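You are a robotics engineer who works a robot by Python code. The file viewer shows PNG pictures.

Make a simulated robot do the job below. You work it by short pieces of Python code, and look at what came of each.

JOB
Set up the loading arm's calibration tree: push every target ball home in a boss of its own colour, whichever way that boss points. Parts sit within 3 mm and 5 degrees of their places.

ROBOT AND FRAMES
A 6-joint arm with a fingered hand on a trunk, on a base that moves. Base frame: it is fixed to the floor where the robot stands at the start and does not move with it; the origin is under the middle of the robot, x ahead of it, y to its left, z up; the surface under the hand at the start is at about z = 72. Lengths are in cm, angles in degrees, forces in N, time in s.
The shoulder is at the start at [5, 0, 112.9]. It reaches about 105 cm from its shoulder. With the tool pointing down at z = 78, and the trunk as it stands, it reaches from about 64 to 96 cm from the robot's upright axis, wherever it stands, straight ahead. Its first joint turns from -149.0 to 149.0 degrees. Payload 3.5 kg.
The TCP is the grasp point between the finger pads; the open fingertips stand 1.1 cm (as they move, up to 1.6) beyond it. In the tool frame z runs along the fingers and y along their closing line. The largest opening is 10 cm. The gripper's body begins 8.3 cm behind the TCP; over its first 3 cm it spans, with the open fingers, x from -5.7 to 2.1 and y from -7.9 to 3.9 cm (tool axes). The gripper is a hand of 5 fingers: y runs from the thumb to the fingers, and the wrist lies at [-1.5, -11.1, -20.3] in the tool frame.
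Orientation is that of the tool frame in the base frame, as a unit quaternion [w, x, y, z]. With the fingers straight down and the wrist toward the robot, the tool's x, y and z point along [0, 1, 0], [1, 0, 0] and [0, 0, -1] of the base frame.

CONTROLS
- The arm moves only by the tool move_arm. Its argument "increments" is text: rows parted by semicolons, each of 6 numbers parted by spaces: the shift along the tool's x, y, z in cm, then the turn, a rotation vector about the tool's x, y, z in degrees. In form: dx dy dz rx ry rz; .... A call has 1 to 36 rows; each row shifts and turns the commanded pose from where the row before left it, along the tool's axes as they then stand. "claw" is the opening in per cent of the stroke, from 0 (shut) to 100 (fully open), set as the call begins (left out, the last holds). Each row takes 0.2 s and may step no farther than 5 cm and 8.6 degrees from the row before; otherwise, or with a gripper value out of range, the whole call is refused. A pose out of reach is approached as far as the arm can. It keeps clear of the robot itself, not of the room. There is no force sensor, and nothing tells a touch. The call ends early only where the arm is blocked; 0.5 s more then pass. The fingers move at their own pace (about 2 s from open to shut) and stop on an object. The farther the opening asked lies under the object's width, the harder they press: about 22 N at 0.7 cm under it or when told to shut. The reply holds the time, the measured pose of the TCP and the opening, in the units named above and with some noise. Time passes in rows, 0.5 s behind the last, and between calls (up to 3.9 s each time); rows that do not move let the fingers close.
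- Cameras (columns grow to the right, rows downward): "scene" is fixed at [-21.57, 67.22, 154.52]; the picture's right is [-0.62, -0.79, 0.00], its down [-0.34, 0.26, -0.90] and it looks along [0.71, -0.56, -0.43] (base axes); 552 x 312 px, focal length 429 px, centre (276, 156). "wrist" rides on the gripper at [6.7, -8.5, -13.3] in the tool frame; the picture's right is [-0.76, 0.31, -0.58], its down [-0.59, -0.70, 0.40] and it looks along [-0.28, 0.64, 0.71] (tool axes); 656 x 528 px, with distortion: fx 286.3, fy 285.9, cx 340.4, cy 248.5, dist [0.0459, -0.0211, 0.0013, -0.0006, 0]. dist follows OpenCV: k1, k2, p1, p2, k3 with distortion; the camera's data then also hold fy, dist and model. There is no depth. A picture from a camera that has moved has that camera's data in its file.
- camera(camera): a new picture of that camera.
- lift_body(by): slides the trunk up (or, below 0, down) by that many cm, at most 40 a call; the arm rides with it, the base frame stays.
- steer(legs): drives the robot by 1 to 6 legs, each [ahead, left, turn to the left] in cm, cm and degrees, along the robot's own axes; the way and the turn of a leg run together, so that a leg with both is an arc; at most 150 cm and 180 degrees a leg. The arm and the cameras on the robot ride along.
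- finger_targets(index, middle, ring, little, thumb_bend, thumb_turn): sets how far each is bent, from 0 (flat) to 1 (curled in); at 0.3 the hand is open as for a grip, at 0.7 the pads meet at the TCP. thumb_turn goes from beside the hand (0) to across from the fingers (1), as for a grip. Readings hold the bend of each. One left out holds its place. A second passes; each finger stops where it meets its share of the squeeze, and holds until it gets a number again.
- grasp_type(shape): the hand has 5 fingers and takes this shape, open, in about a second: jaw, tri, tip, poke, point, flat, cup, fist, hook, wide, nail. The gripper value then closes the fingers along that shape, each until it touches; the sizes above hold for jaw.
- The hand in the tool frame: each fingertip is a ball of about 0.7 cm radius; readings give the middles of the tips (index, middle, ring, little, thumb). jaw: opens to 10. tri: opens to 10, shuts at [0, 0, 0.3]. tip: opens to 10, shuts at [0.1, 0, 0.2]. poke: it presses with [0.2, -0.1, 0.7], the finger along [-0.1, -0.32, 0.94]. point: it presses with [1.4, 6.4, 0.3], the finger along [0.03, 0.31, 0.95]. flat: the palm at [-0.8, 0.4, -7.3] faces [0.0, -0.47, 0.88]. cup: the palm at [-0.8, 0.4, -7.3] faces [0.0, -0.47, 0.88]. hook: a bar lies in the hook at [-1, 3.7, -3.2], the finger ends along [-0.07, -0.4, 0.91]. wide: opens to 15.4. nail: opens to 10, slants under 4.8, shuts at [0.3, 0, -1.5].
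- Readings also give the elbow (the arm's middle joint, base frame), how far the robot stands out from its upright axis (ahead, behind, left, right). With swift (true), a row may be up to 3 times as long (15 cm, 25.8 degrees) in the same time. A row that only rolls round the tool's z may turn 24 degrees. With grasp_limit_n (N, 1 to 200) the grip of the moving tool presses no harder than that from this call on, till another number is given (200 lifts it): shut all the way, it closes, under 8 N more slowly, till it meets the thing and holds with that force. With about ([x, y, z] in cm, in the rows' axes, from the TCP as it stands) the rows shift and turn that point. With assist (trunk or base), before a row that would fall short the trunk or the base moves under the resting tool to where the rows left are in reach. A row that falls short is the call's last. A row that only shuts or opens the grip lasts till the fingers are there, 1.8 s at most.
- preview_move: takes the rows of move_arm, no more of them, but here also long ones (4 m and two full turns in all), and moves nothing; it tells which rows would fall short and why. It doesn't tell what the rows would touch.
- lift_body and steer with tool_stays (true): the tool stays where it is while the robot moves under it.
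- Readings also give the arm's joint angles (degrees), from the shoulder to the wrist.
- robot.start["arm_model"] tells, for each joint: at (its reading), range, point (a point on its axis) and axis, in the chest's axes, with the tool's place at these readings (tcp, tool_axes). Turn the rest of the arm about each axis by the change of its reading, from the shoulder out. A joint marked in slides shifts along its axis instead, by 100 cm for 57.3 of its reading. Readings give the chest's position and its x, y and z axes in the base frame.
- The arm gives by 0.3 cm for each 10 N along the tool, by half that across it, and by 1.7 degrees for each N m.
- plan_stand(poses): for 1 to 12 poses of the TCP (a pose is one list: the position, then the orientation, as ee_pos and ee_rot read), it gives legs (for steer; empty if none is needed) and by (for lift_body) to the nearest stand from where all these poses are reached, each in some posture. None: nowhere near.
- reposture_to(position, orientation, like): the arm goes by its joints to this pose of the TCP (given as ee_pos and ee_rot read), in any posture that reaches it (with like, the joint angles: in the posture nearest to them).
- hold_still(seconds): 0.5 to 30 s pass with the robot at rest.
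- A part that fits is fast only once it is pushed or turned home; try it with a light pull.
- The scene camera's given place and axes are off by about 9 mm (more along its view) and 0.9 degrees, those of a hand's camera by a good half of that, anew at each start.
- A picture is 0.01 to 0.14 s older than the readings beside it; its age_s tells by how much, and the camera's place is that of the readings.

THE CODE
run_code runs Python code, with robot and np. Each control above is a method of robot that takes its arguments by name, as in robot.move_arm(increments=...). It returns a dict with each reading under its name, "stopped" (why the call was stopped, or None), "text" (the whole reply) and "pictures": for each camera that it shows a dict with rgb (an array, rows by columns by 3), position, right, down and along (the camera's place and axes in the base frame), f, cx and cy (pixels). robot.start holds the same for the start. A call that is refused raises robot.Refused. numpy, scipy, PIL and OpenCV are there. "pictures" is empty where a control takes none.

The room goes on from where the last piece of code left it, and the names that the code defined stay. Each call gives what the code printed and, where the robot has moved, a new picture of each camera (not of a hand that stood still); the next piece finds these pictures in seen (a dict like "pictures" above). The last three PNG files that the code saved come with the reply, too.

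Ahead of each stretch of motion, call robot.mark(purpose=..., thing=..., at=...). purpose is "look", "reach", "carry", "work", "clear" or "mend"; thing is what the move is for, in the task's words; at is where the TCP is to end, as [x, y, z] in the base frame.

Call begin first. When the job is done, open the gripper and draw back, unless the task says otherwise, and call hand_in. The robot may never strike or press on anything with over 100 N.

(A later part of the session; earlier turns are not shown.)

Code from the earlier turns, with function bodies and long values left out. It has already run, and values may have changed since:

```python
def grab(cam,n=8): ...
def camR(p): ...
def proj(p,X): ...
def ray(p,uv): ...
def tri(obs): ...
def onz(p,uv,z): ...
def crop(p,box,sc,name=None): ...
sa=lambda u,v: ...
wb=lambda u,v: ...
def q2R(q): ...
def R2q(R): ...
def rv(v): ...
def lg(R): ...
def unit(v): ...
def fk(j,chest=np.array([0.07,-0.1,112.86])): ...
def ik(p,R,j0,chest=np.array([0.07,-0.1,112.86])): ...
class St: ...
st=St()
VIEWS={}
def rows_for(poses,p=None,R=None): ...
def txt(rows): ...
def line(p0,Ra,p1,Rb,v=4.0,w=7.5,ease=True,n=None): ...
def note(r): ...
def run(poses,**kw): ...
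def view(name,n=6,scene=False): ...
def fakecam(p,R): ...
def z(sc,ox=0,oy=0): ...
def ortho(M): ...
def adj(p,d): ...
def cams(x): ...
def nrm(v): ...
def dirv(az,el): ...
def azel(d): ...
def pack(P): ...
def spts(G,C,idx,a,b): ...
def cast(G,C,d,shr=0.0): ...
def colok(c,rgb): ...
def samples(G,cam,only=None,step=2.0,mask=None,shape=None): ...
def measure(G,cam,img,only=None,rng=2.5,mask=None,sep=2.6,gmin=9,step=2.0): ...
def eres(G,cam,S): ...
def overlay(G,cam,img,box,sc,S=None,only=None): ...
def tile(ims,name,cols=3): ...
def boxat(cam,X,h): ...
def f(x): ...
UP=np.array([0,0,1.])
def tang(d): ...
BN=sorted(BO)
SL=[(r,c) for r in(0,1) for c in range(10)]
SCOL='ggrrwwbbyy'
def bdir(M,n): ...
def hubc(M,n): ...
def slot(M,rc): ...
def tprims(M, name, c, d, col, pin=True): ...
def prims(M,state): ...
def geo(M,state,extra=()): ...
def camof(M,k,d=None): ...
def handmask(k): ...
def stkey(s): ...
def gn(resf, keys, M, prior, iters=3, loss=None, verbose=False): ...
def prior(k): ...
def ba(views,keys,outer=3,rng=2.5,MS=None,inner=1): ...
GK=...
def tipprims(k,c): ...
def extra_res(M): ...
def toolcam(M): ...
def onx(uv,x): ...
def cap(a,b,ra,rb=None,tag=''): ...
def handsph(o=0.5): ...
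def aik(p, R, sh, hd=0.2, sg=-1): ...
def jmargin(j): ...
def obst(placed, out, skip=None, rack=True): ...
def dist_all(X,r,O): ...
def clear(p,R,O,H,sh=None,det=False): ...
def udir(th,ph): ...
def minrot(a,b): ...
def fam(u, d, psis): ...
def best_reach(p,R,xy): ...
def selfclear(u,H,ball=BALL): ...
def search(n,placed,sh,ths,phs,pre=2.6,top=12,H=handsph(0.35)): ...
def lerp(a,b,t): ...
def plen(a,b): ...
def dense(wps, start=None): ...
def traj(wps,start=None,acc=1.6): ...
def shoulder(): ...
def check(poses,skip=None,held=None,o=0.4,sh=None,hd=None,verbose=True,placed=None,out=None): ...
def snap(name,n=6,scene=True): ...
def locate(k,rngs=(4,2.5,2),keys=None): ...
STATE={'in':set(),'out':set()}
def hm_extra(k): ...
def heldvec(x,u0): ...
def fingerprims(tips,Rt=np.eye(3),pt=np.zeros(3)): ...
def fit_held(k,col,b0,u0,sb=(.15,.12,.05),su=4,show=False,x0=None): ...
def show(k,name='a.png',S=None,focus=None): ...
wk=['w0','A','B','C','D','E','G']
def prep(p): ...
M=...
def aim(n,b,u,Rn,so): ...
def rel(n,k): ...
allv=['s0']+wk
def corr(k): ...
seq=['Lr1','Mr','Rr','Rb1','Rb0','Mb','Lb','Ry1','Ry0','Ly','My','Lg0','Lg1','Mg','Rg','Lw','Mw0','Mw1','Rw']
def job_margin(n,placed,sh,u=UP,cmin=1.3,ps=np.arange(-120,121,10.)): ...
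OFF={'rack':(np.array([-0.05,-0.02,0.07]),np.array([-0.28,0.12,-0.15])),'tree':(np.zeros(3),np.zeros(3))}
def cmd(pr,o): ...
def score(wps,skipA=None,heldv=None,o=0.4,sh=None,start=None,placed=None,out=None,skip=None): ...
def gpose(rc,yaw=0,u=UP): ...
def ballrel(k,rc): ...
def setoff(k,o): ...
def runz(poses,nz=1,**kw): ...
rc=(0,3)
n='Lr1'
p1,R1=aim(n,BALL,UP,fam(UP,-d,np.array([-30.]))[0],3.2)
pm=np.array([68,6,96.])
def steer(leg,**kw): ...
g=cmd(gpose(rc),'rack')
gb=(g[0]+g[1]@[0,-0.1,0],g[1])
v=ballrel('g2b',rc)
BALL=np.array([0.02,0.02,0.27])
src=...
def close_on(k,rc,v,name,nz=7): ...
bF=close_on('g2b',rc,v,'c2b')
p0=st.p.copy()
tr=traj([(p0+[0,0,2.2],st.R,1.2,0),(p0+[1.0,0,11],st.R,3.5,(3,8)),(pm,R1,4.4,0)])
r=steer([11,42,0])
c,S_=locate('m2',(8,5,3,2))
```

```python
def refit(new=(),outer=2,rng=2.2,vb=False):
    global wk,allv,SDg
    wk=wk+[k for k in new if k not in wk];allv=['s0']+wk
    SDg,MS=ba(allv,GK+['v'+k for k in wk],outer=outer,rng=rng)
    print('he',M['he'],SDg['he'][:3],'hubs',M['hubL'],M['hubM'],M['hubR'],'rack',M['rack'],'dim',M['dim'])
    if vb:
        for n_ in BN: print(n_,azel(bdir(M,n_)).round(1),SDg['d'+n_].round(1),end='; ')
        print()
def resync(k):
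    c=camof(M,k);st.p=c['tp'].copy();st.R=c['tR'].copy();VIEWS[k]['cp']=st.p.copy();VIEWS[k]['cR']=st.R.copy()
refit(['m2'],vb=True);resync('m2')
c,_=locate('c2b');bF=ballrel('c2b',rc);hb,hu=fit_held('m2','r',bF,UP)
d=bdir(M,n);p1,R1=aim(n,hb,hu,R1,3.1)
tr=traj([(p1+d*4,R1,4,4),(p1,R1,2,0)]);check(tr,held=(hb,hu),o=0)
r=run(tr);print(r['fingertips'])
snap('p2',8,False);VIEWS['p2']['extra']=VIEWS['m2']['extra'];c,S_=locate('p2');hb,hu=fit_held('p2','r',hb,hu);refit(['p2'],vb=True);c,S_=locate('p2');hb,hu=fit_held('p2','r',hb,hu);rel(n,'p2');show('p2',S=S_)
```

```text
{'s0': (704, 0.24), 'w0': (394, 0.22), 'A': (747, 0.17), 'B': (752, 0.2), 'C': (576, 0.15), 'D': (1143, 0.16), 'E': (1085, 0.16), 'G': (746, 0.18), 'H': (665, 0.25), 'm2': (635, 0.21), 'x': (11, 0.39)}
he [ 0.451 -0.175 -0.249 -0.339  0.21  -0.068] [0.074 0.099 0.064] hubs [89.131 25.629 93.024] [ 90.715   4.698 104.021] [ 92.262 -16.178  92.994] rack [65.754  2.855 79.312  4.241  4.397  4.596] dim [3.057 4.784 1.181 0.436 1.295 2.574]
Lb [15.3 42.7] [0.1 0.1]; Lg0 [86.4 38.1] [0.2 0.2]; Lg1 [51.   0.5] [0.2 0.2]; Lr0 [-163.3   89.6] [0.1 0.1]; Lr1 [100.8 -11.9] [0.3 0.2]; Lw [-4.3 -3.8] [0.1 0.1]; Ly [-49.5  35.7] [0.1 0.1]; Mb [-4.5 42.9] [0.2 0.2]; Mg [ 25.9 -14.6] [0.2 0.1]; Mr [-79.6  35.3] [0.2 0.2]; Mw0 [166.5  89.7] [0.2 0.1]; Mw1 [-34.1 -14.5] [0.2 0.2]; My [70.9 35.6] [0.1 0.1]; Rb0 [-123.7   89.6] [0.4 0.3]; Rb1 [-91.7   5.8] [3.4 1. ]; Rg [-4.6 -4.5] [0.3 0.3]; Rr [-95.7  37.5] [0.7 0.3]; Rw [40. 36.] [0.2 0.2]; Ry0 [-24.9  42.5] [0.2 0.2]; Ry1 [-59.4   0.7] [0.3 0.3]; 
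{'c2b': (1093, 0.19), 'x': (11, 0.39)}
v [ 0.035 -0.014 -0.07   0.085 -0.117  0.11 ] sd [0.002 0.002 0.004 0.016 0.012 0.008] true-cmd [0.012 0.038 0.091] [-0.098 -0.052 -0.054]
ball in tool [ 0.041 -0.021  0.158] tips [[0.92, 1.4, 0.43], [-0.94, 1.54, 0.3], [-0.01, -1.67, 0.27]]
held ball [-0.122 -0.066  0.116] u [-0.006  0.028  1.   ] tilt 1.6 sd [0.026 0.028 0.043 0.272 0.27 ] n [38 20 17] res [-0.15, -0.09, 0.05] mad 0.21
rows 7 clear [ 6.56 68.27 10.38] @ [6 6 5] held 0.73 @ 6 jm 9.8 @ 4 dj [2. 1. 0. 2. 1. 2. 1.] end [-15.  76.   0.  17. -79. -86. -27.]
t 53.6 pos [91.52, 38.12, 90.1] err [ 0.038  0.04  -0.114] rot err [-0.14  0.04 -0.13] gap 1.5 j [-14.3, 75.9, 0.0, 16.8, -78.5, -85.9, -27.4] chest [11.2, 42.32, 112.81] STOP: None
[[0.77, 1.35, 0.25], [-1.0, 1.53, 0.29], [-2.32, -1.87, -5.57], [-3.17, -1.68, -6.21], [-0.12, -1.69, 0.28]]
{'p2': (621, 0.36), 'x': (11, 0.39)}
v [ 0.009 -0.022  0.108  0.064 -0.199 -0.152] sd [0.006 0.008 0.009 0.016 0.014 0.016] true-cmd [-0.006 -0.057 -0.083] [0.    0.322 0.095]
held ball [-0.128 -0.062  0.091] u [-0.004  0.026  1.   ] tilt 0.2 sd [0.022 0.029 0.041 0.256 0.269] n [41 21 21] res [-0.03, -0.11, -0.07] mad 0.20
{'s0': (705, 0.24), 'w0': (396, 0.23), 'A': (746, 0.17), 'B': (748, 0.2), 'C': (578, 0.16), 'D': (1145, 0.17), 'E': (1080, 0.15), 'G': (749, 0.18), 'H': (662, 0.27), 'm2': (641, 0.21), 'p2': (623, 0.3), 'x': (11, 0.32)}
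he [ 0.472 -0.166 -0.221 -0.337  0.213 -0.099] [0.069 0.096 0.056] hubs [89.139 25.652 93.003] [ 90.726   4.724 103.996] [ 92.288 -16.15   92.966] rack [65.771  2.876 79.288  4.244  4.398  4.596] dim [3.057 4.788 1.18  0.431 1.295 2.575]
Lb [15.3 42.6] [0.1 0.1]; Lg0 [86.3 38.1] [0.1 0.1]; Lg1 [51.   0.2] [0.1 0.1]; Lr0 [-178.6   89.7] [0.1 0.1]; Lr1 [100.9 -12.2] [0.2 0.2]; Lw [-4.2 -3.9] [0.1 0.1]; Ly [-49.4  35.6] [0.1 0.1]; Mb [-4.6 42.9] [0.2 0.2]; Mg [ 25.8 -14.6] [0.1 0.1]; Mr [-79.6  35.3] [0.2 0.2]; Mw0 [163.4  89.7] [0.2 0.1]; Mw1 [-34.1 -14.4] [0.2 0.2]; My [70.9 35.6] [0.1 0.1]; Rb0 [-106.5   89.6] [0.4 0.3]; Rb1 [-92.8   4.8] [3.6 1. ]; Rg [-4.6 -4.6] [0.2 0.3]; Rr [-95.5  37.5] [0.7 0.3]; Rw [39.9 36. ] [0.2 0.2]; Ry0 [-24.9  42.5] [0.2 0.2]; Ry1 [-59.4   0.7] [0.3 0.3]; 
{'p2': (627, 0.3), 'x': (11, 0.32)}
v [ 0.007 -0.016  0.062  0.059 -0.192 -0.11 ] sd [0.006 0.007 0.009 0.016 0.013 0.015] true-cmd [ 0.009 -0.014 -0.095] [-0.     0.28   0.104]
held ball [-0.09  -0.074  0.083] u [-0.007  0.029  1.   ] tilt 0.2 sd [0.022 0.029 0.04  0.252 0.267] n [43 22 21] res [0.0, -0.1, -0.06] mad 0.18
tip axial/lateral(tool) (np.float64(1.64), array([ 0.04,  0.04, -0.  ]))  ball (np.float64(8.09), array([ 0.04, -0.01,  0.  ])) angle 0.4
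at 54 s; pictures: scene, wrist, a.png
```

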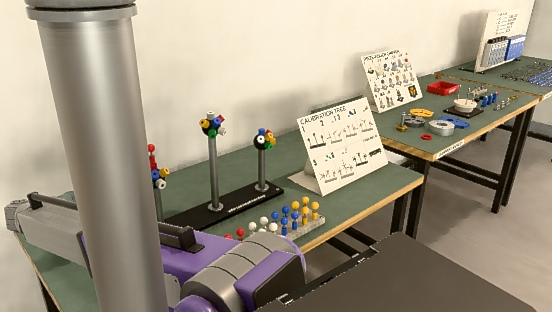

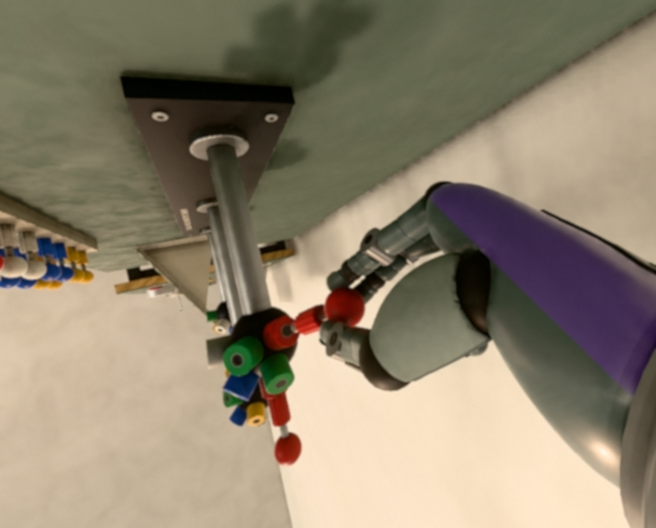

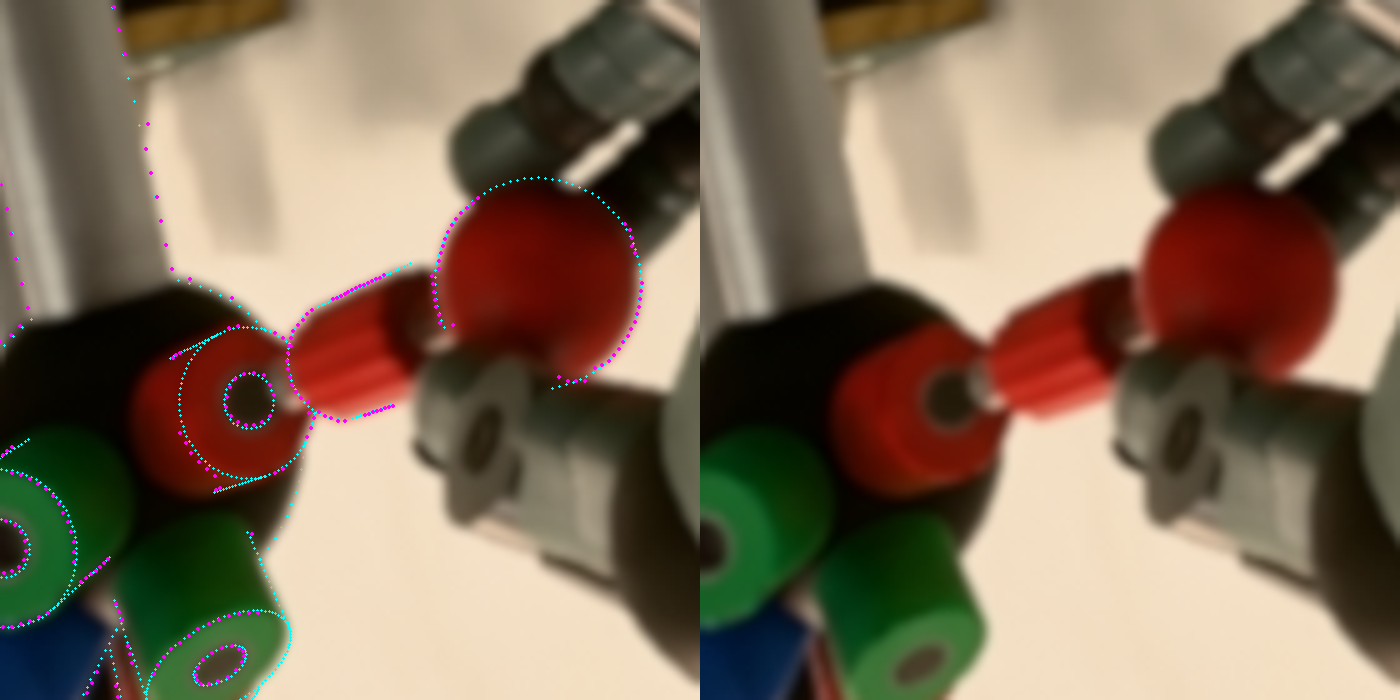

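```python
src=r'''
def heldat(k,ref,col,b,u,**kw):
    VIEWS[k]['extra']=VIEWS[ref]['extra'];c,S_=locate(k);fit_held(k,col,b,u,**kw);return c,S_
def axial(n,k):
    c=camof(M,k);b,u,_=VIEWS[k]['held'];d=bdir(M,n);v=c['tp']+c['tR']@b-hubc(M,n)-d*M['dim'][1];return v@d-M['tg'][2],np.linalg.norm(v-(v@d)*d)
def insert(n,k,push=0.5,pull=0.12,enter=0.75):
    b,u,col=VIEWS[k]['held'];cf=corr(k);Rn=camof(M,k)['tR'];d=bdir(M,n);A=lambda so:cf(aim(n,b,u,Rn,so));so0=axial(n,k)[0]
    e0=np.array(st.last['ee_pos'])-st.p
    robot.mark(purpose='work',thing=CN_[col]+' target ball',at=A(0)[0].tolist())
    r=run(traj([(*A(min(2.1,so0-0.3)),0.8,0),(*A(enter),0.55,0)]));give=(np.array(r['ee_pos'])-st.p-e0)@d
    snap('i'+k,4,False);heldat('i'+k,k,col,b,u,sb=(.1,.1,.2),su=2);rel(n,'i'+k);ax,lat=axial(n,'i'+k);print('give %.2f standoff %.2f lat %.2f'%(give,ax,lat))
    if r['stopped'] or give>0.3 or ax>enter+0.3 or lat>0.35: print('NOT ENTERED');return False
    ex=ax-enter
    r=run([A(enter-0.35),A(0.0-ex),A(-push*.6-ex),A(-push-ex),A(-push-ex),A(-push-ex),A(-0.15-ex),A(pull-ex)])
    snap('h'+k,6);c,S_=heldat('h'+k,'i'+k,col,b,minrot(u,-camof(M,k)['tR'].T@d)@u if False else u,sb=(.1,.1,.25),su=0.5);ax,lat=axial(n,'h'+k);print('SEAT standoff %.2f lat %.2f'%(ax,lat),'tips',r['fingertips'])
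    show('h'+k,S=S_)
    return ax<0.1
CN_=dict(r='red',g='green',b='blue',y='yellow',w='white')
'''
exec(src);open('cycle.py','a').write(src)
c,_=locate('c2b');bF=ballrel('c2b',rc);hb,hu=fit_held('p2','r',bF,UP,sb=(.15,.12,.03));rel(n,'p2')
ok=insert(n,'p2');print(ok)
```

```text
{'c2b': (1091, 0.19), 'x': (11, 0.32)}
v [ 0.033 -0.009 -0.075  0.089 -0.084  0.119] sd [0.002 0.002 0.004 0.016 0.012 0.008] true-cmd [0.017 0.038 0.095] [-0.066 -0.046 -0.063]
ball in tool [ 0.061 -0.009  0.187] tips [[0.92, 1.4, 0.43], [-0.94, 1.54, 0.3], [-0.01, -1.67, 0.27]]
held ball [-0.134 -0.023  0.166] u [-0.003  0.026  1.   ] tilt 1.5 sd [0.017 0.025 0.027 0.243 0.271] n [44 20 21] res [-0.13, -0.15, -0.06] mad 0.24
tip axial/lateral(tool) (np.float64(1.56), array([ 0.02,  0.06, -0.  ]))  ball (np.float64(8.01), array([-0.  ,  0.04, -0.  ])) angle 0.3
t 55.3 pos [91.07, 35.93, 90.53] err [ 0.033  0.006 -0.184] rot err [-0.14  0.03  0.26] gap 1.4 j [-12.8, 76.0, 0.0, 16.2, -79.2, -84.4, -27.5] chest [11.22, 42.32, 112.81] STOP: None
{'ip2': (666, 0.34), 'x': (11, 0.32)}
v [-0.014 -0.072  0.04  -0.028 -0.135 -0.109] sd [0.005 0.006 0.008 0.015 0.012 0.015] true-cmd [-0.017 -0.01  -0.12 ] [ 0.01  -0.105  0.225]
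held ball [-0.144 -0.087  0.104] u [-0.016  0.047  0.999] tilt 1.4 sd [0.033 0.038 0.06  0.309 0.279] n [43 18 21] res [-0.06, -0.12, 0.06] mad 0.19
tip axial/lateral(tool) (np.float64(-0.63), array([-0.05,  0.08, -0.  ]))  ball (np.float64(5.82), array([ 0.03, -0.07,  0.  ])) angle 1.5
give -0.02 standoff 0.81 lat 0.07
t 57.1 pos [90.95, 35.12, 90.76] err [ 0.042 -0.138 -0.101] rot err [0.01 0.15 0.27] gap 1.44 j [-12.3, 76.1, 0.0, 16.0, -79.3, -84.2, -27.5] chest [11.16, 42.32, 112.88] STOP: None
{'hp2': (678, 0.32), 'x': (11, 0.32)}
v [-0.001 -0.06  -0.051  0.021 -0.122 -0.089] sd [0.005 0.006 0.007 0.015 0.012 0.015] true-cmd [ 0.011 -0.07  -0.074] [-0.038 -0.182  0.002]
held ball [-0.099 -0.001  0.147] u [-0.017  0.041  0.999] tilt 1.2 sd [0.032 0.036 0.06  0.282 0.248] n [46 10 21] res [-0.11, -0.05, 0.43] mad 0.26
SEAT standoff 0.01 lat 0.03 tips [[0.9, 1.3, 0.3], [-0.88, 1.45, 0.41], [-2.32, -1.87, -5.57], [-3.17, -1.68, -6.21], [-0.12, -1.69, 0.28]]
True
at 57 s; pictures: scene, wrist, a.png
```

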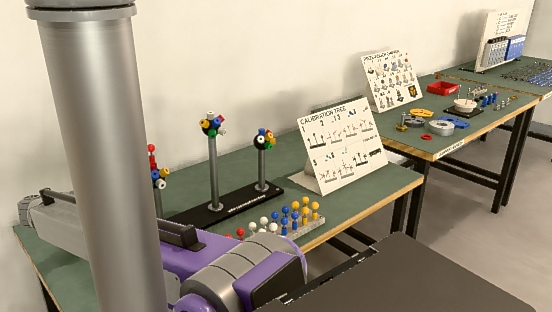

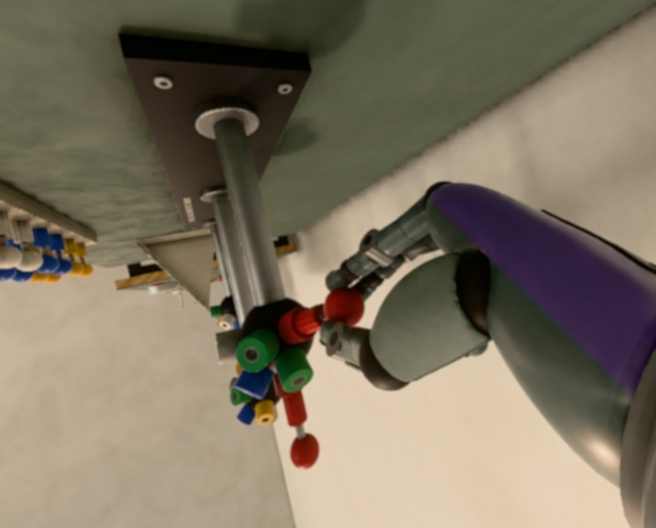

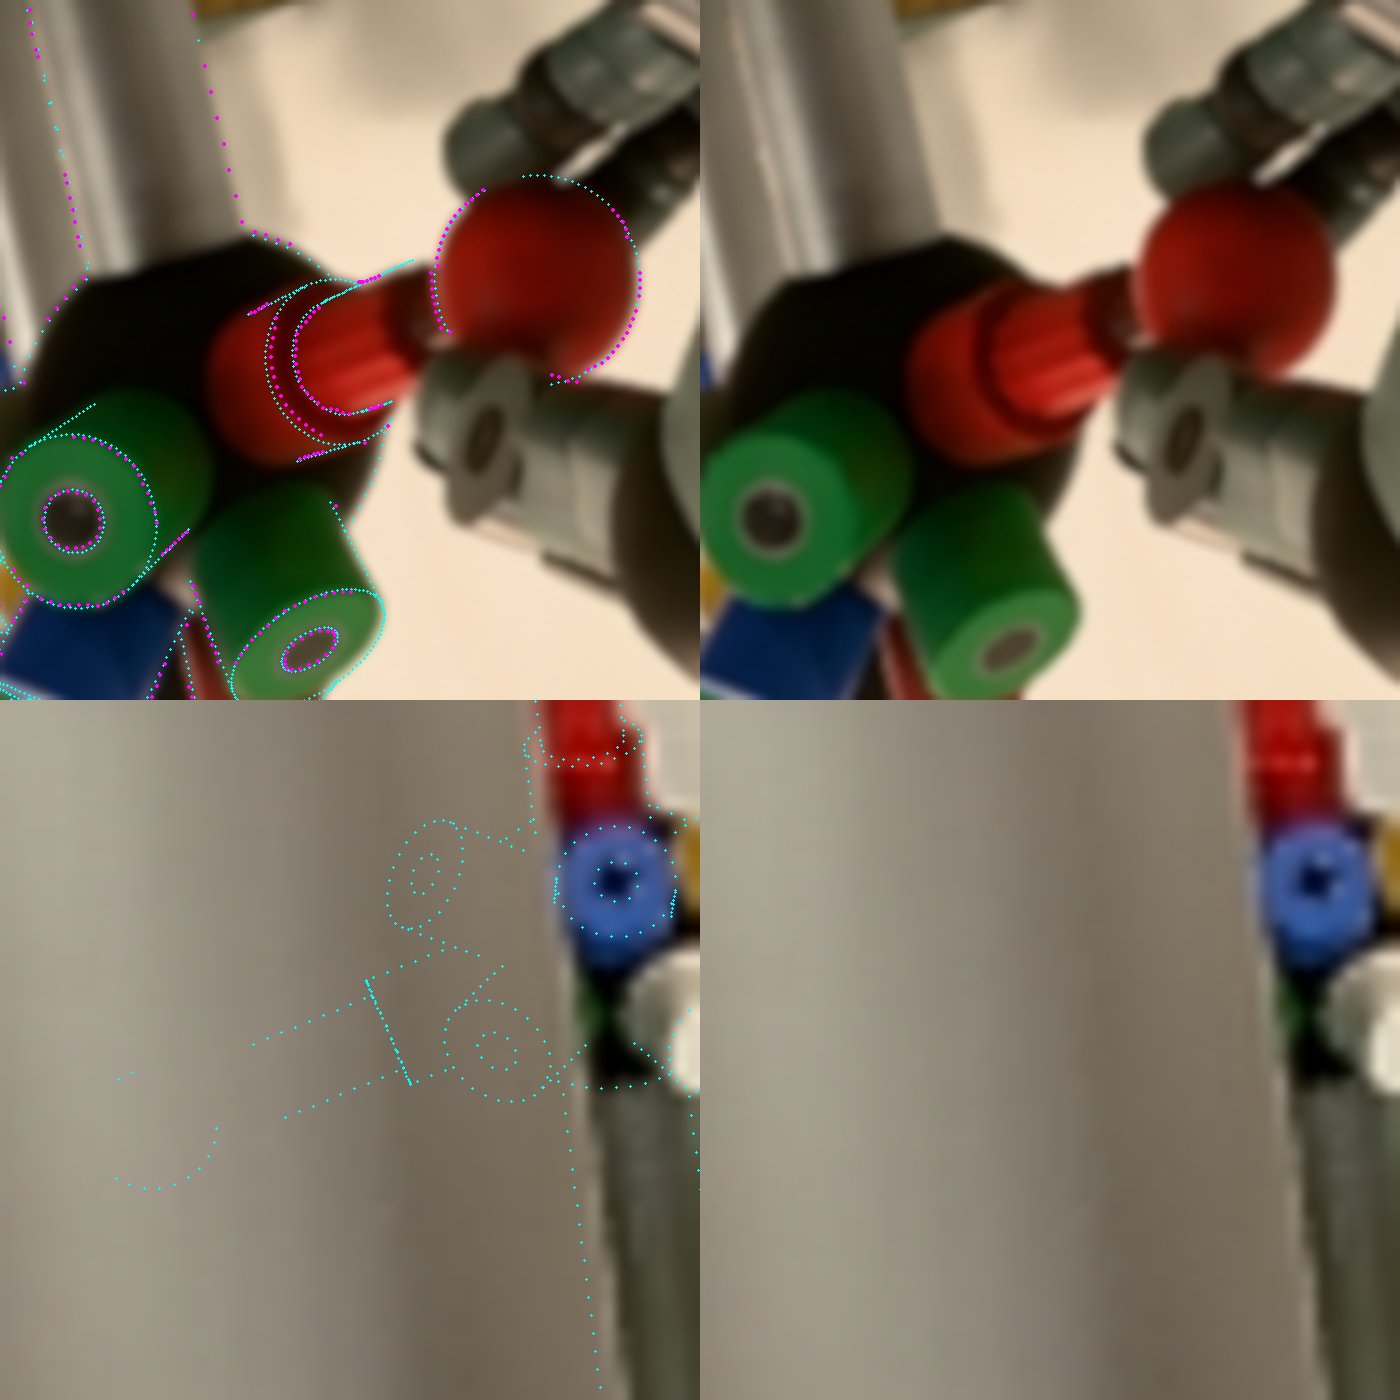

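```python
STATE['in'].add('Lr1')
src=r'''
H4=handsph(0.4)
def pick_opts(rc,out,sh,u,yaws=np.arange(-180,180,10.),hd=0.2):
    R=fam(u,-UP,-(4.3+yaws));p=slot(M,rc)-R@BALL;O=obst(set(BN),out,rc);ap=nrm(-R[:,:,2]+UP*0.5)
    c=np.min([clear(p+ap*t,R,O,H4,sh) for t in(0,1,2,3.5)]+[clear(p+UP*t,R,O,handsph(0),sh) for t in(1.5,3)],0)
    m=np.min([jmargin(aik(p+UP*t+[f,0,0],R,sh,hd)) for t,f in((0,0),(4,0),(8.5,.5))],0)
    return yaws,c,m,R
def place_opts(n,placed,sh,u,ps=np.arange(-180,180,10.),pre=3.1,hd=0.2):
    d=bdir(M,n);O=obst(placed,set(SL),None);R=fam(u,-d,ps);p=hubc(M,n)+d*9.76-R@BALL
    c=np.minimum(clear(p,R,O,H4,sh),clear(p+d*pre,R,O,H4,sh));j=aik(p+d*pre,R,sh,hd);m=np.minimum(jmargin(j),jmargin(aik(p-d*.5,R,sh,hd)))
    return ps,c,m,R,j
'''
exec(src);open('cycle.py','a').write(src)
base_out={(0,2),(0,3),(1,2),(1,3)}
for sh in(np.array([17,-42,112.9]),np.array([17,-48,112.9])):
  print(sh)
  for rc_,ex in[((1,3),[]),((0,6),[]),((0,7),[(0,6)]),((1,6),[(0,6),(0,7)]),((1,7),[(0,6),(0,7),(1,6)]),((0,8),[(0,6),(0,7),(1,6),(1,7)]),((0,9),[(0,6),(0,7),(1,6),(1,7),(0,8)]),((1,8),[(0,6),(0,7),(1,6),(1,7),(0,8),(0,9)]),((1,9),[(0,6),(0,7),(1,6),(1,7),(0,8),(0,9),(1,8)])]:
    o=[]
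    for u in(UP,udir(12,90),udir(20,120)):
        y,c,m,_=pick_opts(rc_,base_out|set(ex),sh,u);ok=(c>0.22)&(m>2)
        o.append([(int(a),round(float(b),1),int(e)) for a,b,e in zip(y[ok],c[ok],m[ok]) if -70<=a<=20 and a%20==0])
    print(rc_,*o)
  for rc_ in[(0,6),(0,7),(1,6),(1,7)]:
    for u in(udir(60,0),udir(70,10)):
        y,c,m,_=pick_opts(rc_,base_out|{(0,6),(0,7),(1,6),(1,7)}-{rc_},sh,u);ok=(c>0.3)&(m>2);print('Rb1 pick',rc_,[(int(a),round(float(b),1),int(e)) for a,b,e in zip(y[ok],c[ok],m[ok])])
  for n_ in['Mr','Rr','Rb0','Mb','Lb','Ry1','Ry0','Ly']:
    o=[]
    for u in(UP,udir(12,90),udir(20,120)):
        ps,c,m,_,_=place_opts(n_,set(seq[:seq.index(n_)])|{'Lr0'},sh,u);mm=np.where(c>1.2,m,-99);i=mm.argmax();o.append((int(ps[i]),round(float(c[i]),1),int(mm[i])))
    print(n_,o)
```

```text
[ 17.  -42.  112.9]
(1, 3) [(-60, 0.2, 16), (-40, 0.8, 27), (-20, 1.5, 40), (0, 2.0, 40), (20, 1.6, 35)] [(-40, 0.7, 28), (-20, 1.6, 36), (0, 2.0, 41), (20, 2.1, 42)] [(-40, 0.4, 37), (-20, 1.0, 42), (0, 1.3, 42), (20, 2.0, 41)]
(0, 6) [(-60, 0.2, 19), (-40, 0.3, 28), (0, 0.3, 9)] [] []
(0, 7) [(-60, 0.2, 21), (-40, 0.3, 18)] [] []
(1, 6) [(-60, 0.2, 21), (-40, 0.8, 33), (-20, 1.4, 27), (0, 2.0, 19), (20, 1.5, 16)] [(-40, 0.7, 32), (-20, 1.6, 34), (0, 2.0, 30), (20, 1.6, 29)] [(-40, 0.4, 30), (-20, 1.0, 28), (0, 1.3, 29), (20, 1.5, 33)]
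(1, 7) [(-60, 0.2, 23), (-40, 0.8, 29), (-20, 1.5, 18), (0, 2.0, 11), (20, 1.6, 9)] [(-40, 0.7, 31), (-20, 1.6, 26), (0, 2.0, 23), (20, 2.1, 22)] [(-40, 0.4, 22), (-20, 1.0, 21), (0, 1.3, 23), (20, 2.0, 27)]
(0, 8) [(-60, 0.2, 21), (-40, 0.3, 10)] [] []
(0, 9) [(-60, 1.0, 13), (-40, 0.3, 2)] [(-60, 1.0, 12)] []
(1, 8) [(-60, 0.2, 25), (-40, 0.8, 20), (-20, 1.5, 11), (0, 2.0, 4), (20, 2.2, 3)] [(-40, 0.7, 24), (-20, 1.6, 19), (0, 2.0, 16), (20, 2.4, 16)] [(-40, 0.4, 16), (-20, 1.0, 15), (0, 1.3, 17), (20, 2.0, 22)]
(1, 9) [(-60, 4.0, 24), (-40, 4.0, 13), (-20, 4.0, 4)] [(-60, 3.6, 24), (-40, 3.6, 18), (-20, 3.6, 13), (0, 3.6, 10), (20, 3.6, 11)] [(-60, 3.3, 13), (-40, 3.3, 10), (-20, 3.3, 10), (0, 3.3, 13), (20, 3.3, 17)]
Rb1 pick (0, 6) []
Rb1 pick (0, 6) [(-180, 0.4, 6), (170, 0.7, 3)]
Rb1 pick (0, 7) [(-20, 1.5, 6), (-10, 1.3, 13), (0, 1.4, 21), (10, 0.9, 30), (20, 0.8, 22), (30, 1.1, 12), (40, 1.5, 2)]
Rb1 pick (0, 7) [(40, 0.4, 15), (50, 1.1, 5), (160, 0.3, 2)]
Rb1 pick (1, 6) []
Rb1 pick (1, 6) []
Rb1 pick (1, 7) [(-20, 1.4, 8), (-10, 0.8, 16), (0, 1.4, 24), (10, 0.9, 31), (20, 0.8, 30), (30, 1.1, 20), (40, 1.1, 11), (50, 0.6, 2)]
Rb1 pick (1, 7) [(-10, 0.7, 6), (0, 0.4, 14), (60, 0.5, 4)]
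Mr [(-60, 3.8, 39), (-30, 3.5, 39), (10, 3.1, 40)]
Rr [(70, 1.4, 22), (20, 1.2, 29), (-30, 1.4, 10)]
Rb0 [(-10, 3.8, 34), (-10, 3.5, 20), (30, 3.1, 20)]
Mb [(20, 3.8, 42), (20, 3.5, 38), (60, 3.1, 38)]
Lb [(-50, 3.8, 7), (-50, 3.5, -3), (-10, 3.1, -3)]
Ry1 [(140, 1.3, 39), (-180, -1.2, -99), (-170, 1.8, 32)]
Ry0 [(-120, 3.8, 34), (-130, 3.5, 28), (-140, 3.1, 33)]
Ly [(30, 3.8, 26), (50, 3.5, 26), (80, 3.1, 25)]
[ 17.  -48.  112.9]
(1, 3) [(-60, 0.2, 3), (-40, 0.8, 14), (-20, 1.5, 26), (0, 2.0, 35), (20, 1.6, 37)] [(-40, 0.7, 16), (-20, 1.6, 22), (0, 2.0, 27), (20, 2.1, 30)] [(-40, 0.4, 27), (-20, 1.0, 30), (0, 1.3, 31), (20, 2.0, 29)]
(0, 6) [(-60, 0.2, 17), (-40, 0.3, 29), (0, 0.3, 22)] [] []
(0, 7) [(-60, 0.2, 19), (-40, 0.3, 31), (0, 0.3, 13)] [] []
(1, 6) [(-60, 0.2, 18), (-40, 0.8, 31), (-20, 1.4, 39), (0, 2.0, 32), (20, 1.5, 27)] [(-40, 0.7, 30), (-20, 1.6, 39), (0, 2.0, 41), (20, 1.6, 40)] [(-40, 0.4, 39), (-20, 1.0, 39), (0, 1.3, 40), (20, 1.5, 41)]
(1, 7) [(-60, 0.2, 20), (-40, 0.8, 32), (-20, 1.5, 31), (0, 2.0, 23), (20, 1.6, 19)] [(-40, 0.7, 32), (-20, 1.6, 37), (0, 2.0, 33), (20, 2.1, 32)] [(-40, 0.4, 33), (-20, 1.0, 31), (0, 1.3, 32), (20, 2.0, 36)]
(0, 8) [(-60, 0.2, 21), (-40, 0.3, 22), (0, 0.3, 4)] [] []
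(0, 9) [(-60, 1.0, 23), (-40, 0.3, 13)] [(-60, 1.0, 23)] [(-60, 1.0, 11)]
(1, 8) [(-60, 0.2, 22), (-40, 0.8, 32), (-20, 1.5, 22), (0, 2.0, 15), (20, 2.2, 12)] [(-40, 0.7, 33), (-20, 1.6, 29), (0, 2.0, 26), (20, 2.4, 25)] [(-40, 0.4, 26), (-20, 1.0, 24), (0, 1.3, 26), (20, 2.0, 30)]
(1, 9) [(-60, 4.0, 24), (-40, 4.0, 24), (-20, 4.0, 14), (0, 4.0, 8), (20, 4.0, 6)] [(-60, 3.6, 26), (-40, 3.6, 27), (-20, 3.6, 22), (0, 3.6, 19), (20, 3.6, 19)] [(-60, 3.3, 23), (-40, 3.3, 19), (-20, 3.3, 18), (0, 3.3, 20), (20, 3.3, 24)]
Rb1 pick (0, 6) []
Rb1 pick (0, 6) [(-180, 0.4, 3)]
Rb1 pick (0, 7) [(-20, 1.5, 3), (-10, 1.3, 10), (0, 1.4, 18), (10, 0.9, 27), (20, 0.8, 31), (30, 1.1, 26), (40, 1.5, 16), (50, 1.1, 7)]
Rb1 pick (0, 7) [(40, 0.4, 29), (50, 1.1, 19), (60, 1.0, 10)]
Rb1 pick (1, 6) [(110, 0.5, 3)]
Rb1 pick (1, 6) []
Rb1 pick (1, 7) [(-20, 1.4, 5), (-10, 0.8, 13), (0, 1.4, 21), (10, 0.9, 29), (20, 0.8, 32), (30, 1.1, 31), (40, 1.1, 24), (50, 0.6, 15)]
Rb1 pick (1, 7) [(-10, 0.7, 4), (0, 0.4, 11), (60, 0.5, 18), (70, 0.4, 9)]
Mr [(30, 3.8, 37), (20, 3.5, 36), (50, 3.1, 38)]
Rr [(70, 1.4, 20), (10, 1.4, 29), (-30, 1.4, 10)]
Rb0 [(-20, 3.8, 28), (-10, 3.5, 14), (30, 3.1, 14)]
Mb [(10, 3.8, 39), (0, 3.5, 39), (40, 3.1, 39)]
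Lb [(-50, 3.8, -7), (-50, 3.5, -18), (-10, 3.1, -18)]
Ry1 [(140, 1.3, 38), (-180, -1.2, -99), (-170, 1.8, 30)]
Ry0 [(-120, 3.8, 37), (-130, 3.5, 32), (-140, 3.1, 39)]
Ly [(10, 3.8, 18), (20, 3.1, 18), (60, 3.1, 19)]
at 57 s; pictures: none, as the robot has not moved
```

```python
src=r'''
def seatfit(k,names,verbose=True):
    keys=['t'+n for n in names];global prior
    old=prior;prior=lambda k_:(0,0.5) if k_ in keys else old(k_)
    for rng in(4,2): SD,MS=ba([k],['v'+k]+keys,outer=1,rng=rng,quiet=True)
    prior=old;out={}
    for n in names:
        d=bdir(M,n);t=M['t'+n].copy();out[n]=(t@d,np.linalg.norm(t-(t@d)*d));print('seat',n,'axial %.2f lateral %.2f'%out[n],'sd',SD['t'+n].round(2));M['t'+n][:]=0
    return out
def release(n,name,back=4.0,claw=33,dirn=None,extra=None):
    d=bdir(M,n) if dirn is None else dirn;STATE['in'].add(n)
    tr=traj([(st.p+d*back,st.R,1.8,0)] if extra is None else extra);check(tr,skip=n)
    robot.mark(purpose='clear',thing=CN_[n[1]]+' target ball',at=tr[-1][0].tolist())
    r=runz(tr,claw=claw);print(r['fingertips']);snap(name);c,S_=locate(name);o=seatfit(name,[n]);show(name,S=S_,focus=hubc(M,n)+bdir(M,n)*7);return o[n]
def evalpath(wps,start,O,H,sh,hd,heldv,trim):
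    D=dense(wps,start)[::3];p=np.array([q[0] for q in D]);R=np.array([q[1] for q in D])
    j=aik(p,R,sh,hd);m=jmargin(j).min();dj=np.abs(np.diff(j[:,4:],axis=0)).max() if len(j)>1 else 0
    far=np.minimum(np.linalg.norm(p-start[0],axis=1)-trim[0],np.linalg.norm(p-wps[-1][0],axis=1)-trim[1]);sel=far>0;c=9
    if sel.any():
        p,R=p[sel],R[sel];c=clear(p,R,O,H,sh)
        if heldv is not None:
            b,u=heldv;Hh=np.array([(*(b+u*3),.85),(*(b+u*4.4),.85),(*(b+u*6.2),.4)]);X=p[:,None]+np.einsum('nij,kj->nki',R,Hh[:,:3]);c=np.minimum(c,np.min([d.min(1) for d in dist_all(X,Hh[:,3],O)],0))
        c=(c+np.maximum(0,2.5-0.8-far[sel]*0.4)).min()
    L=sum(plen(D[i],D[i+1]) for i in range(len(D)-1))
    return c,m,dj,L
def transfer(pre,post,start=None,heldv=None,o=0.4,trim=(0,0),sh=None,want=2.5,skip=None,seed=0,tries=70):
    start=(st.p,st.R) if start is None else start;sh=shoulder() if sh is None else sh;hd=st.last['robot x, y, heading'][2]
    O=obst(STATE['in'],STATE['out'],skip);H=handsph(o);a=pre[-1][:2] if pre else start;b=post[0][:2]
    def mk(x):
        if x is None: return pre+post
        m=lerp(a,b,x[6]);return pre+[(m[0]+x[:3],rv(x[3:6])@m[1],4.4,12)]+post
    def cost(x):
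        c,m,dj,L=evalpath(mk(x),start,O,H,sh,hd,heldv,trim);return L+60*max(0,want-c)+6*max(0,2.0-m)+5*max(0,dj-5),(round(float(c),1),round(float(m),1),round(float(dj),1),round(float(L),1))
    bc,info=cost(None);bx=None
    if bc>info[3]+1:
        rs=np.random.RandomState(seed);x=np.r_[np.zeros(6),.5];cx=cost(x)[0];sg=np.array([5,4,4,10,10,10,.12])
        for i in range(tries):
            y=x+sg*rs.randn(7)*(1 if i<tries*.5 else .4);y[6]=np.clip(y[6],.15,.85);cy,iy=cost(y)
            if cy<cx: x,cx=y,cy
            if cy<bc: bc,bx,info=cy,y,iy
    print('transfer clear/jm/dj/len',info,'via',None if bx is None else bx.round(1))
    return traj(mk(bx),start)
def plan_reach(rc,yaw=0,u=UP,bias=0.0,pre=None):
    g=cmd(gpose(rc,yaw,u),'rack');gp=g[0]+g[1]@[0,-bias,0];ap=unit(-g[1][:,2]+UP*0.5)
    tr=transfer(pre or [],[(gp+ap*8+[.8,0,0],g[1],4.4,(8,3)),(gp+ap*3.3,g[1],3.2,1),(gp,g[1],1.6,0)],trim=(0,4.5),skip=rc);check(tr,skip=rc);return tr
def do_reach(tr,rc,name,claw=None):
    robot.mark(purpose='reach',thing=CN_[SCOL[rc[1]]]+' target ball',at=tr[-1][0].tolist())
    r=run(tr,**({} if claw is None else {'claw':claw}));snap(name);c,S_=locate(name);v=ballrel(name,rc);setoff(name,'rack');show(name,S=S_,focus=c['tp']);return v
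'''
exec(src);open('cycle.py','a').write(src)
release('Lr1','r2')
setoff('r2','rack');OFF['rack']=(OFF['rack'][0]*0.5+[0,0,.1],np.zeros(3))
rc=(1,2);y,c_,m_,_=pick_opts(rc,STATE['out'],shoulder(),UP,np.arange(-40,41,10.));print(np.c_[y,c_,m_])
tr=plan_reach(rc,0);print(np.array([t[0] for t in tr]))
```

```text
rows 3 clear [ 6.24 66.44 10.34] @ [0 0 2] held 9.0 @ 0 jm 9.9 @ 2 dj [1. 0. 0. 0. 0. 1. 0.] end [-15.  76.   0.  17. -79. -87. -27.]
t 59.3 pos [91.56, 39.16, 89.97] err [-0.088  0.064 -0.044] rot err [0.07 0.11 0.24] gap 3.42 j [-15.1, 75.8, 0.0, 17.1, -78.6, -87.0, -26.8] chest [11.11, 42.33, 112.87] STOP: None
[[0.92, 2.34, 0.42], [-0.94, 2.41, 0.44], [-2.28, -1.55, -4.11], [-3.28, -1.67, -4.85], [-0.03, -2.5, 0.33]]
{'r2': (651, 0.35), 'x': (11, 0.32)}
v [-0.026  0.04  -0.031  0.075 -0.005 -0.229] sd [0.006 0.007 0.009 0.015 0.013 0.016] true-cmd [-0.035  0.082 -0.056] [-0.022 -0.049 -0.172]
seat Lr1 axial 0.00 lateral 0.04 sd [0.03 0.08 0.02]
[[-40.      0.799  -1.275]
 [-30.      1.006  -0.592]
 [-20.      1.394   1.313]
 [-10.      1.901   4.338]
 [  0.      2.01    8.326]
 [ 10.      1.943  13.089]
 [ 20.      1.544  18.421]
 [ 30.      1.165  24.114]
 [ 40.      0.795  29.968]]
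transfer clear/jm/dj/len (4.1, 5.8, 3.0, 63.9) via [-3.6 17.5 -4.6  5.5  1.9  2.4  0.2]
rows 18 clear [ 1.94 43.22  3.91] @ [17 17 17] held 9.0 @ 0 jm 5.8 @ 12 dj [ 8.  3.  0.  2. 12.  5.  8.] end [ 37.  75.   0.   2.  31. -50. -56.]
[[90.914 40.037 89.597]
 [89.282 42.126 88.672]
 [86.965 44.561 87.465]
 [84.724 45.869 86.505]
 [82.666 45.91  85.854]
 [80.794 44.683 85.512]
 [79.111 42.194 85.481]
 [77.594 38.617 85.717]
 [76.1   34.887 85.991]
 [74.606 31.158 86.265]
 [73.112 27.428 86.539]
 [71.618 23.699 86.813]
 [70.128 19.988 87.06 ]
 [68.665 16.528 86.864]
 [67.463 14.441 84.869]
 [67.119 14.441 82.236]
 [67.11  14.441 80.616]
 [67.11  14.441 79.493]]
at 59 s; pictures: scene, wrist, a.png
```

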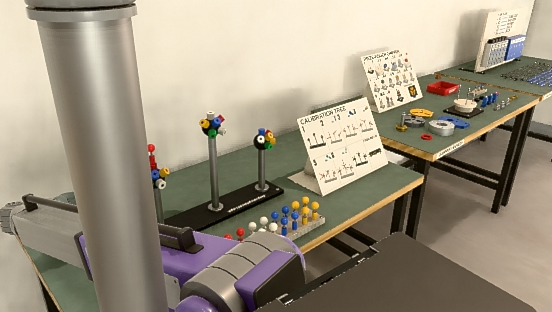

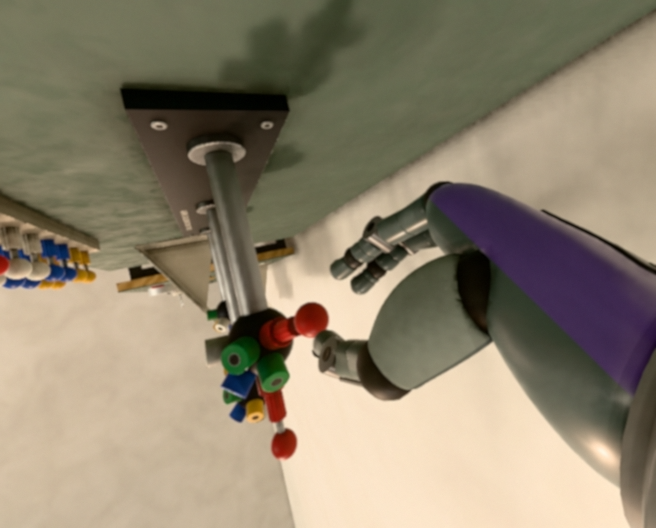

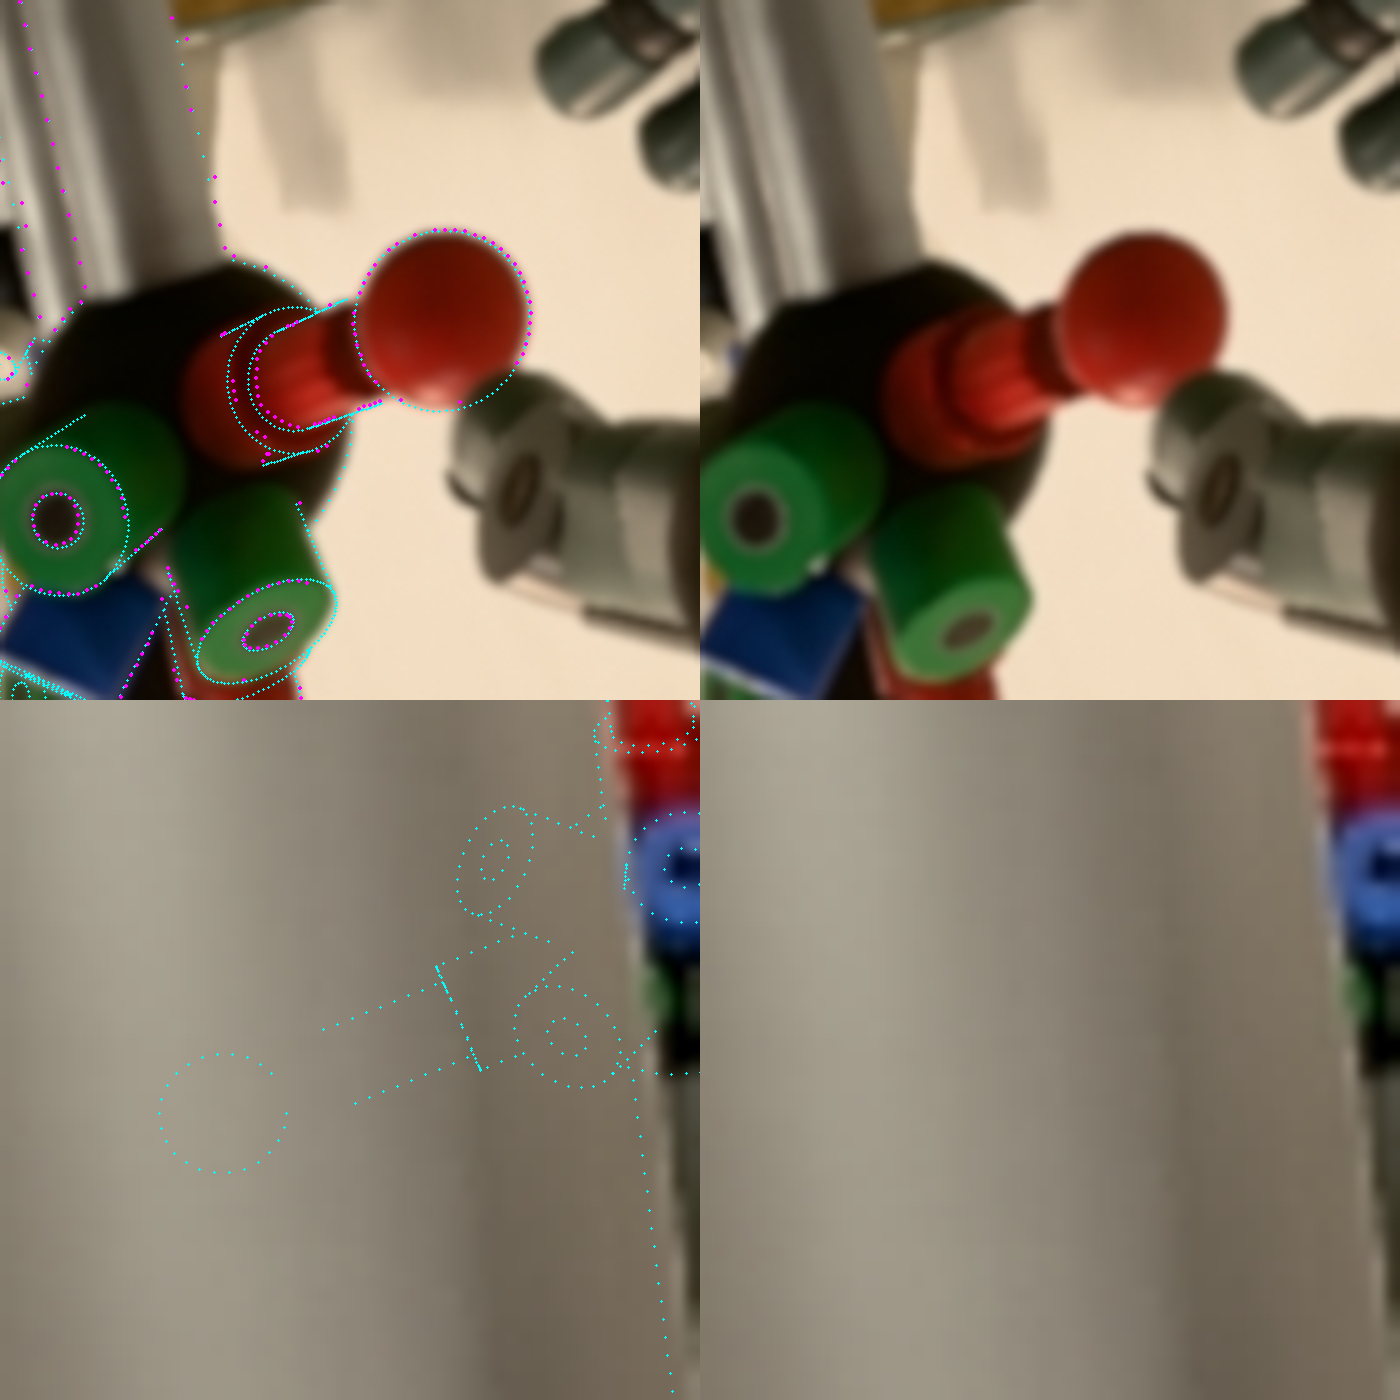

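```python
s_=open('cycle.py').read().replace("    L=sum(plen(D[i],D[i+1]) for i in range(len(D)-1))","    L=sum(0.5*plen(D[i],D[i+1])+0.7*np.linalg.norm(D[i][0]-D[i+1][0]) for i in range(len(D)-1))");open('cycle.py','w').write(s_)
i=s_.index('def evalpath');j=s_.index('def transfer');exec(s_[i:j])
tr=plan_reach(rc,0);print(np.array([t[0] for t in tr]))
```

```text
transfer clear/jm/dj/len (2.7, 8.3, 2.9, 65.3) via [ 0.2 11.8  6.7 -7.8  9.7 -5.2  0.3]
rows 18 clear [ 1.94 43.22  3.91] @ [17 17 17] held 9.0 @ 0 jm 8.3 @ 13 dj [ 7.  3.  0.  2. 11.  5.  7.] end [ 37.  75.   0.   2.  31. -50. -56.]
[[90.947 39.525 90.606]
 [89.419 40.282 91.797]
 [87.261 40.792 93.155]
 [85.15  40.536 94.049]
 [83.191 39.471 94.4  ]
 [81.399 37.615 94.213]
 [79.772 35.042 93.53 ]
 [78.189 32.292 92.724]
 [76.606 29.542 91.919]
 [75.022 26.792 91.113]
 [73.439 24.042 90.307]
 [71.855 21.293 89.501]
 [70.275 18.555 88.677]
 [68.729 16.    87.486]
 [67.475 14.441 84.94 ]
 [67.12  14.441 82.264]
 [67.11  14.441 80.628]
 [67.11  14.441 79.493]]
at 59 s; pictures: none, as the robot has not moved
```

```python
v=do_reach(tr,rc,'g3')
if np.linalg.norm(v-BALL)<0.5:
    bF=close_on('g3',rc,v,'c3');fit_held('c3','r',bF,UP)
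```

```text
t 63.9 pos [67.03, 14.6, 79.27] err [-0.08   0.159 -0.223] rot err [-0.08 -0.08  0.09] gap 3.39 j [36.8, 75.2, 0.0, 2.1, 31.0, -49.9, -56.0] chest [11.09, 42.22, 112.98] STOP: None
{'g3': (1062, 0.18), 'x': (11, 0.32)}
v [-0.02  -0.066 -0.088  0.15   0.017  0.06 ] sd [0.002 0.002 0.004 0.02  0.014 0.007] true-cmd [-0.145  0.135 -0.135] [-0.072  0.067 -0.147]
ball in tool [-0.084  0.146  0.072] tips [[0.92, 2.34, 0.42], [-0.92, 2.33, 0.46], [-0.03, -2.5, 0.33]]
corr [ 0.133 -0.095  0.198]
t 65.8 pos [67.08, 14.53, 79.54] err [-0.163  0.184 -0.151] rot err [-0.08 -0.08  0.09] gap 1.72 j [36.8, 75.4, 0.0, 2.1, 30.9, -50.1, -55.8] chest [11.09, 42.21, 112.98] STOP: None
{'c3': (1021, 0.2), 'x': (11, 0.32)}
v [-0.023  0.022 -0.033  0.119 -0.     0.061] sd [0.002 0.002 0.004 0.02  0.014 0.007] true-cmd [-0.14   0.163 -0.118] [-0.087  0.035 -0.149]
ball in tool [-0.007  0.013  0.287] tips [[0.84, 1.4, 0.36], [-0.84, 1.43, 0.38], [-0.05, -1.73, 0.24]]
held ball [-0.031 -0.086  0.287] u [-0.001  0.013  1.   ] tilt 0.7 sd [0.026 0.036 0.043 0.327 0.317] n [57 32 20] res [-0.06, 0.01, 0.05] mad 0.21
at 66 s; pictures: scene, wrist, a.png
```

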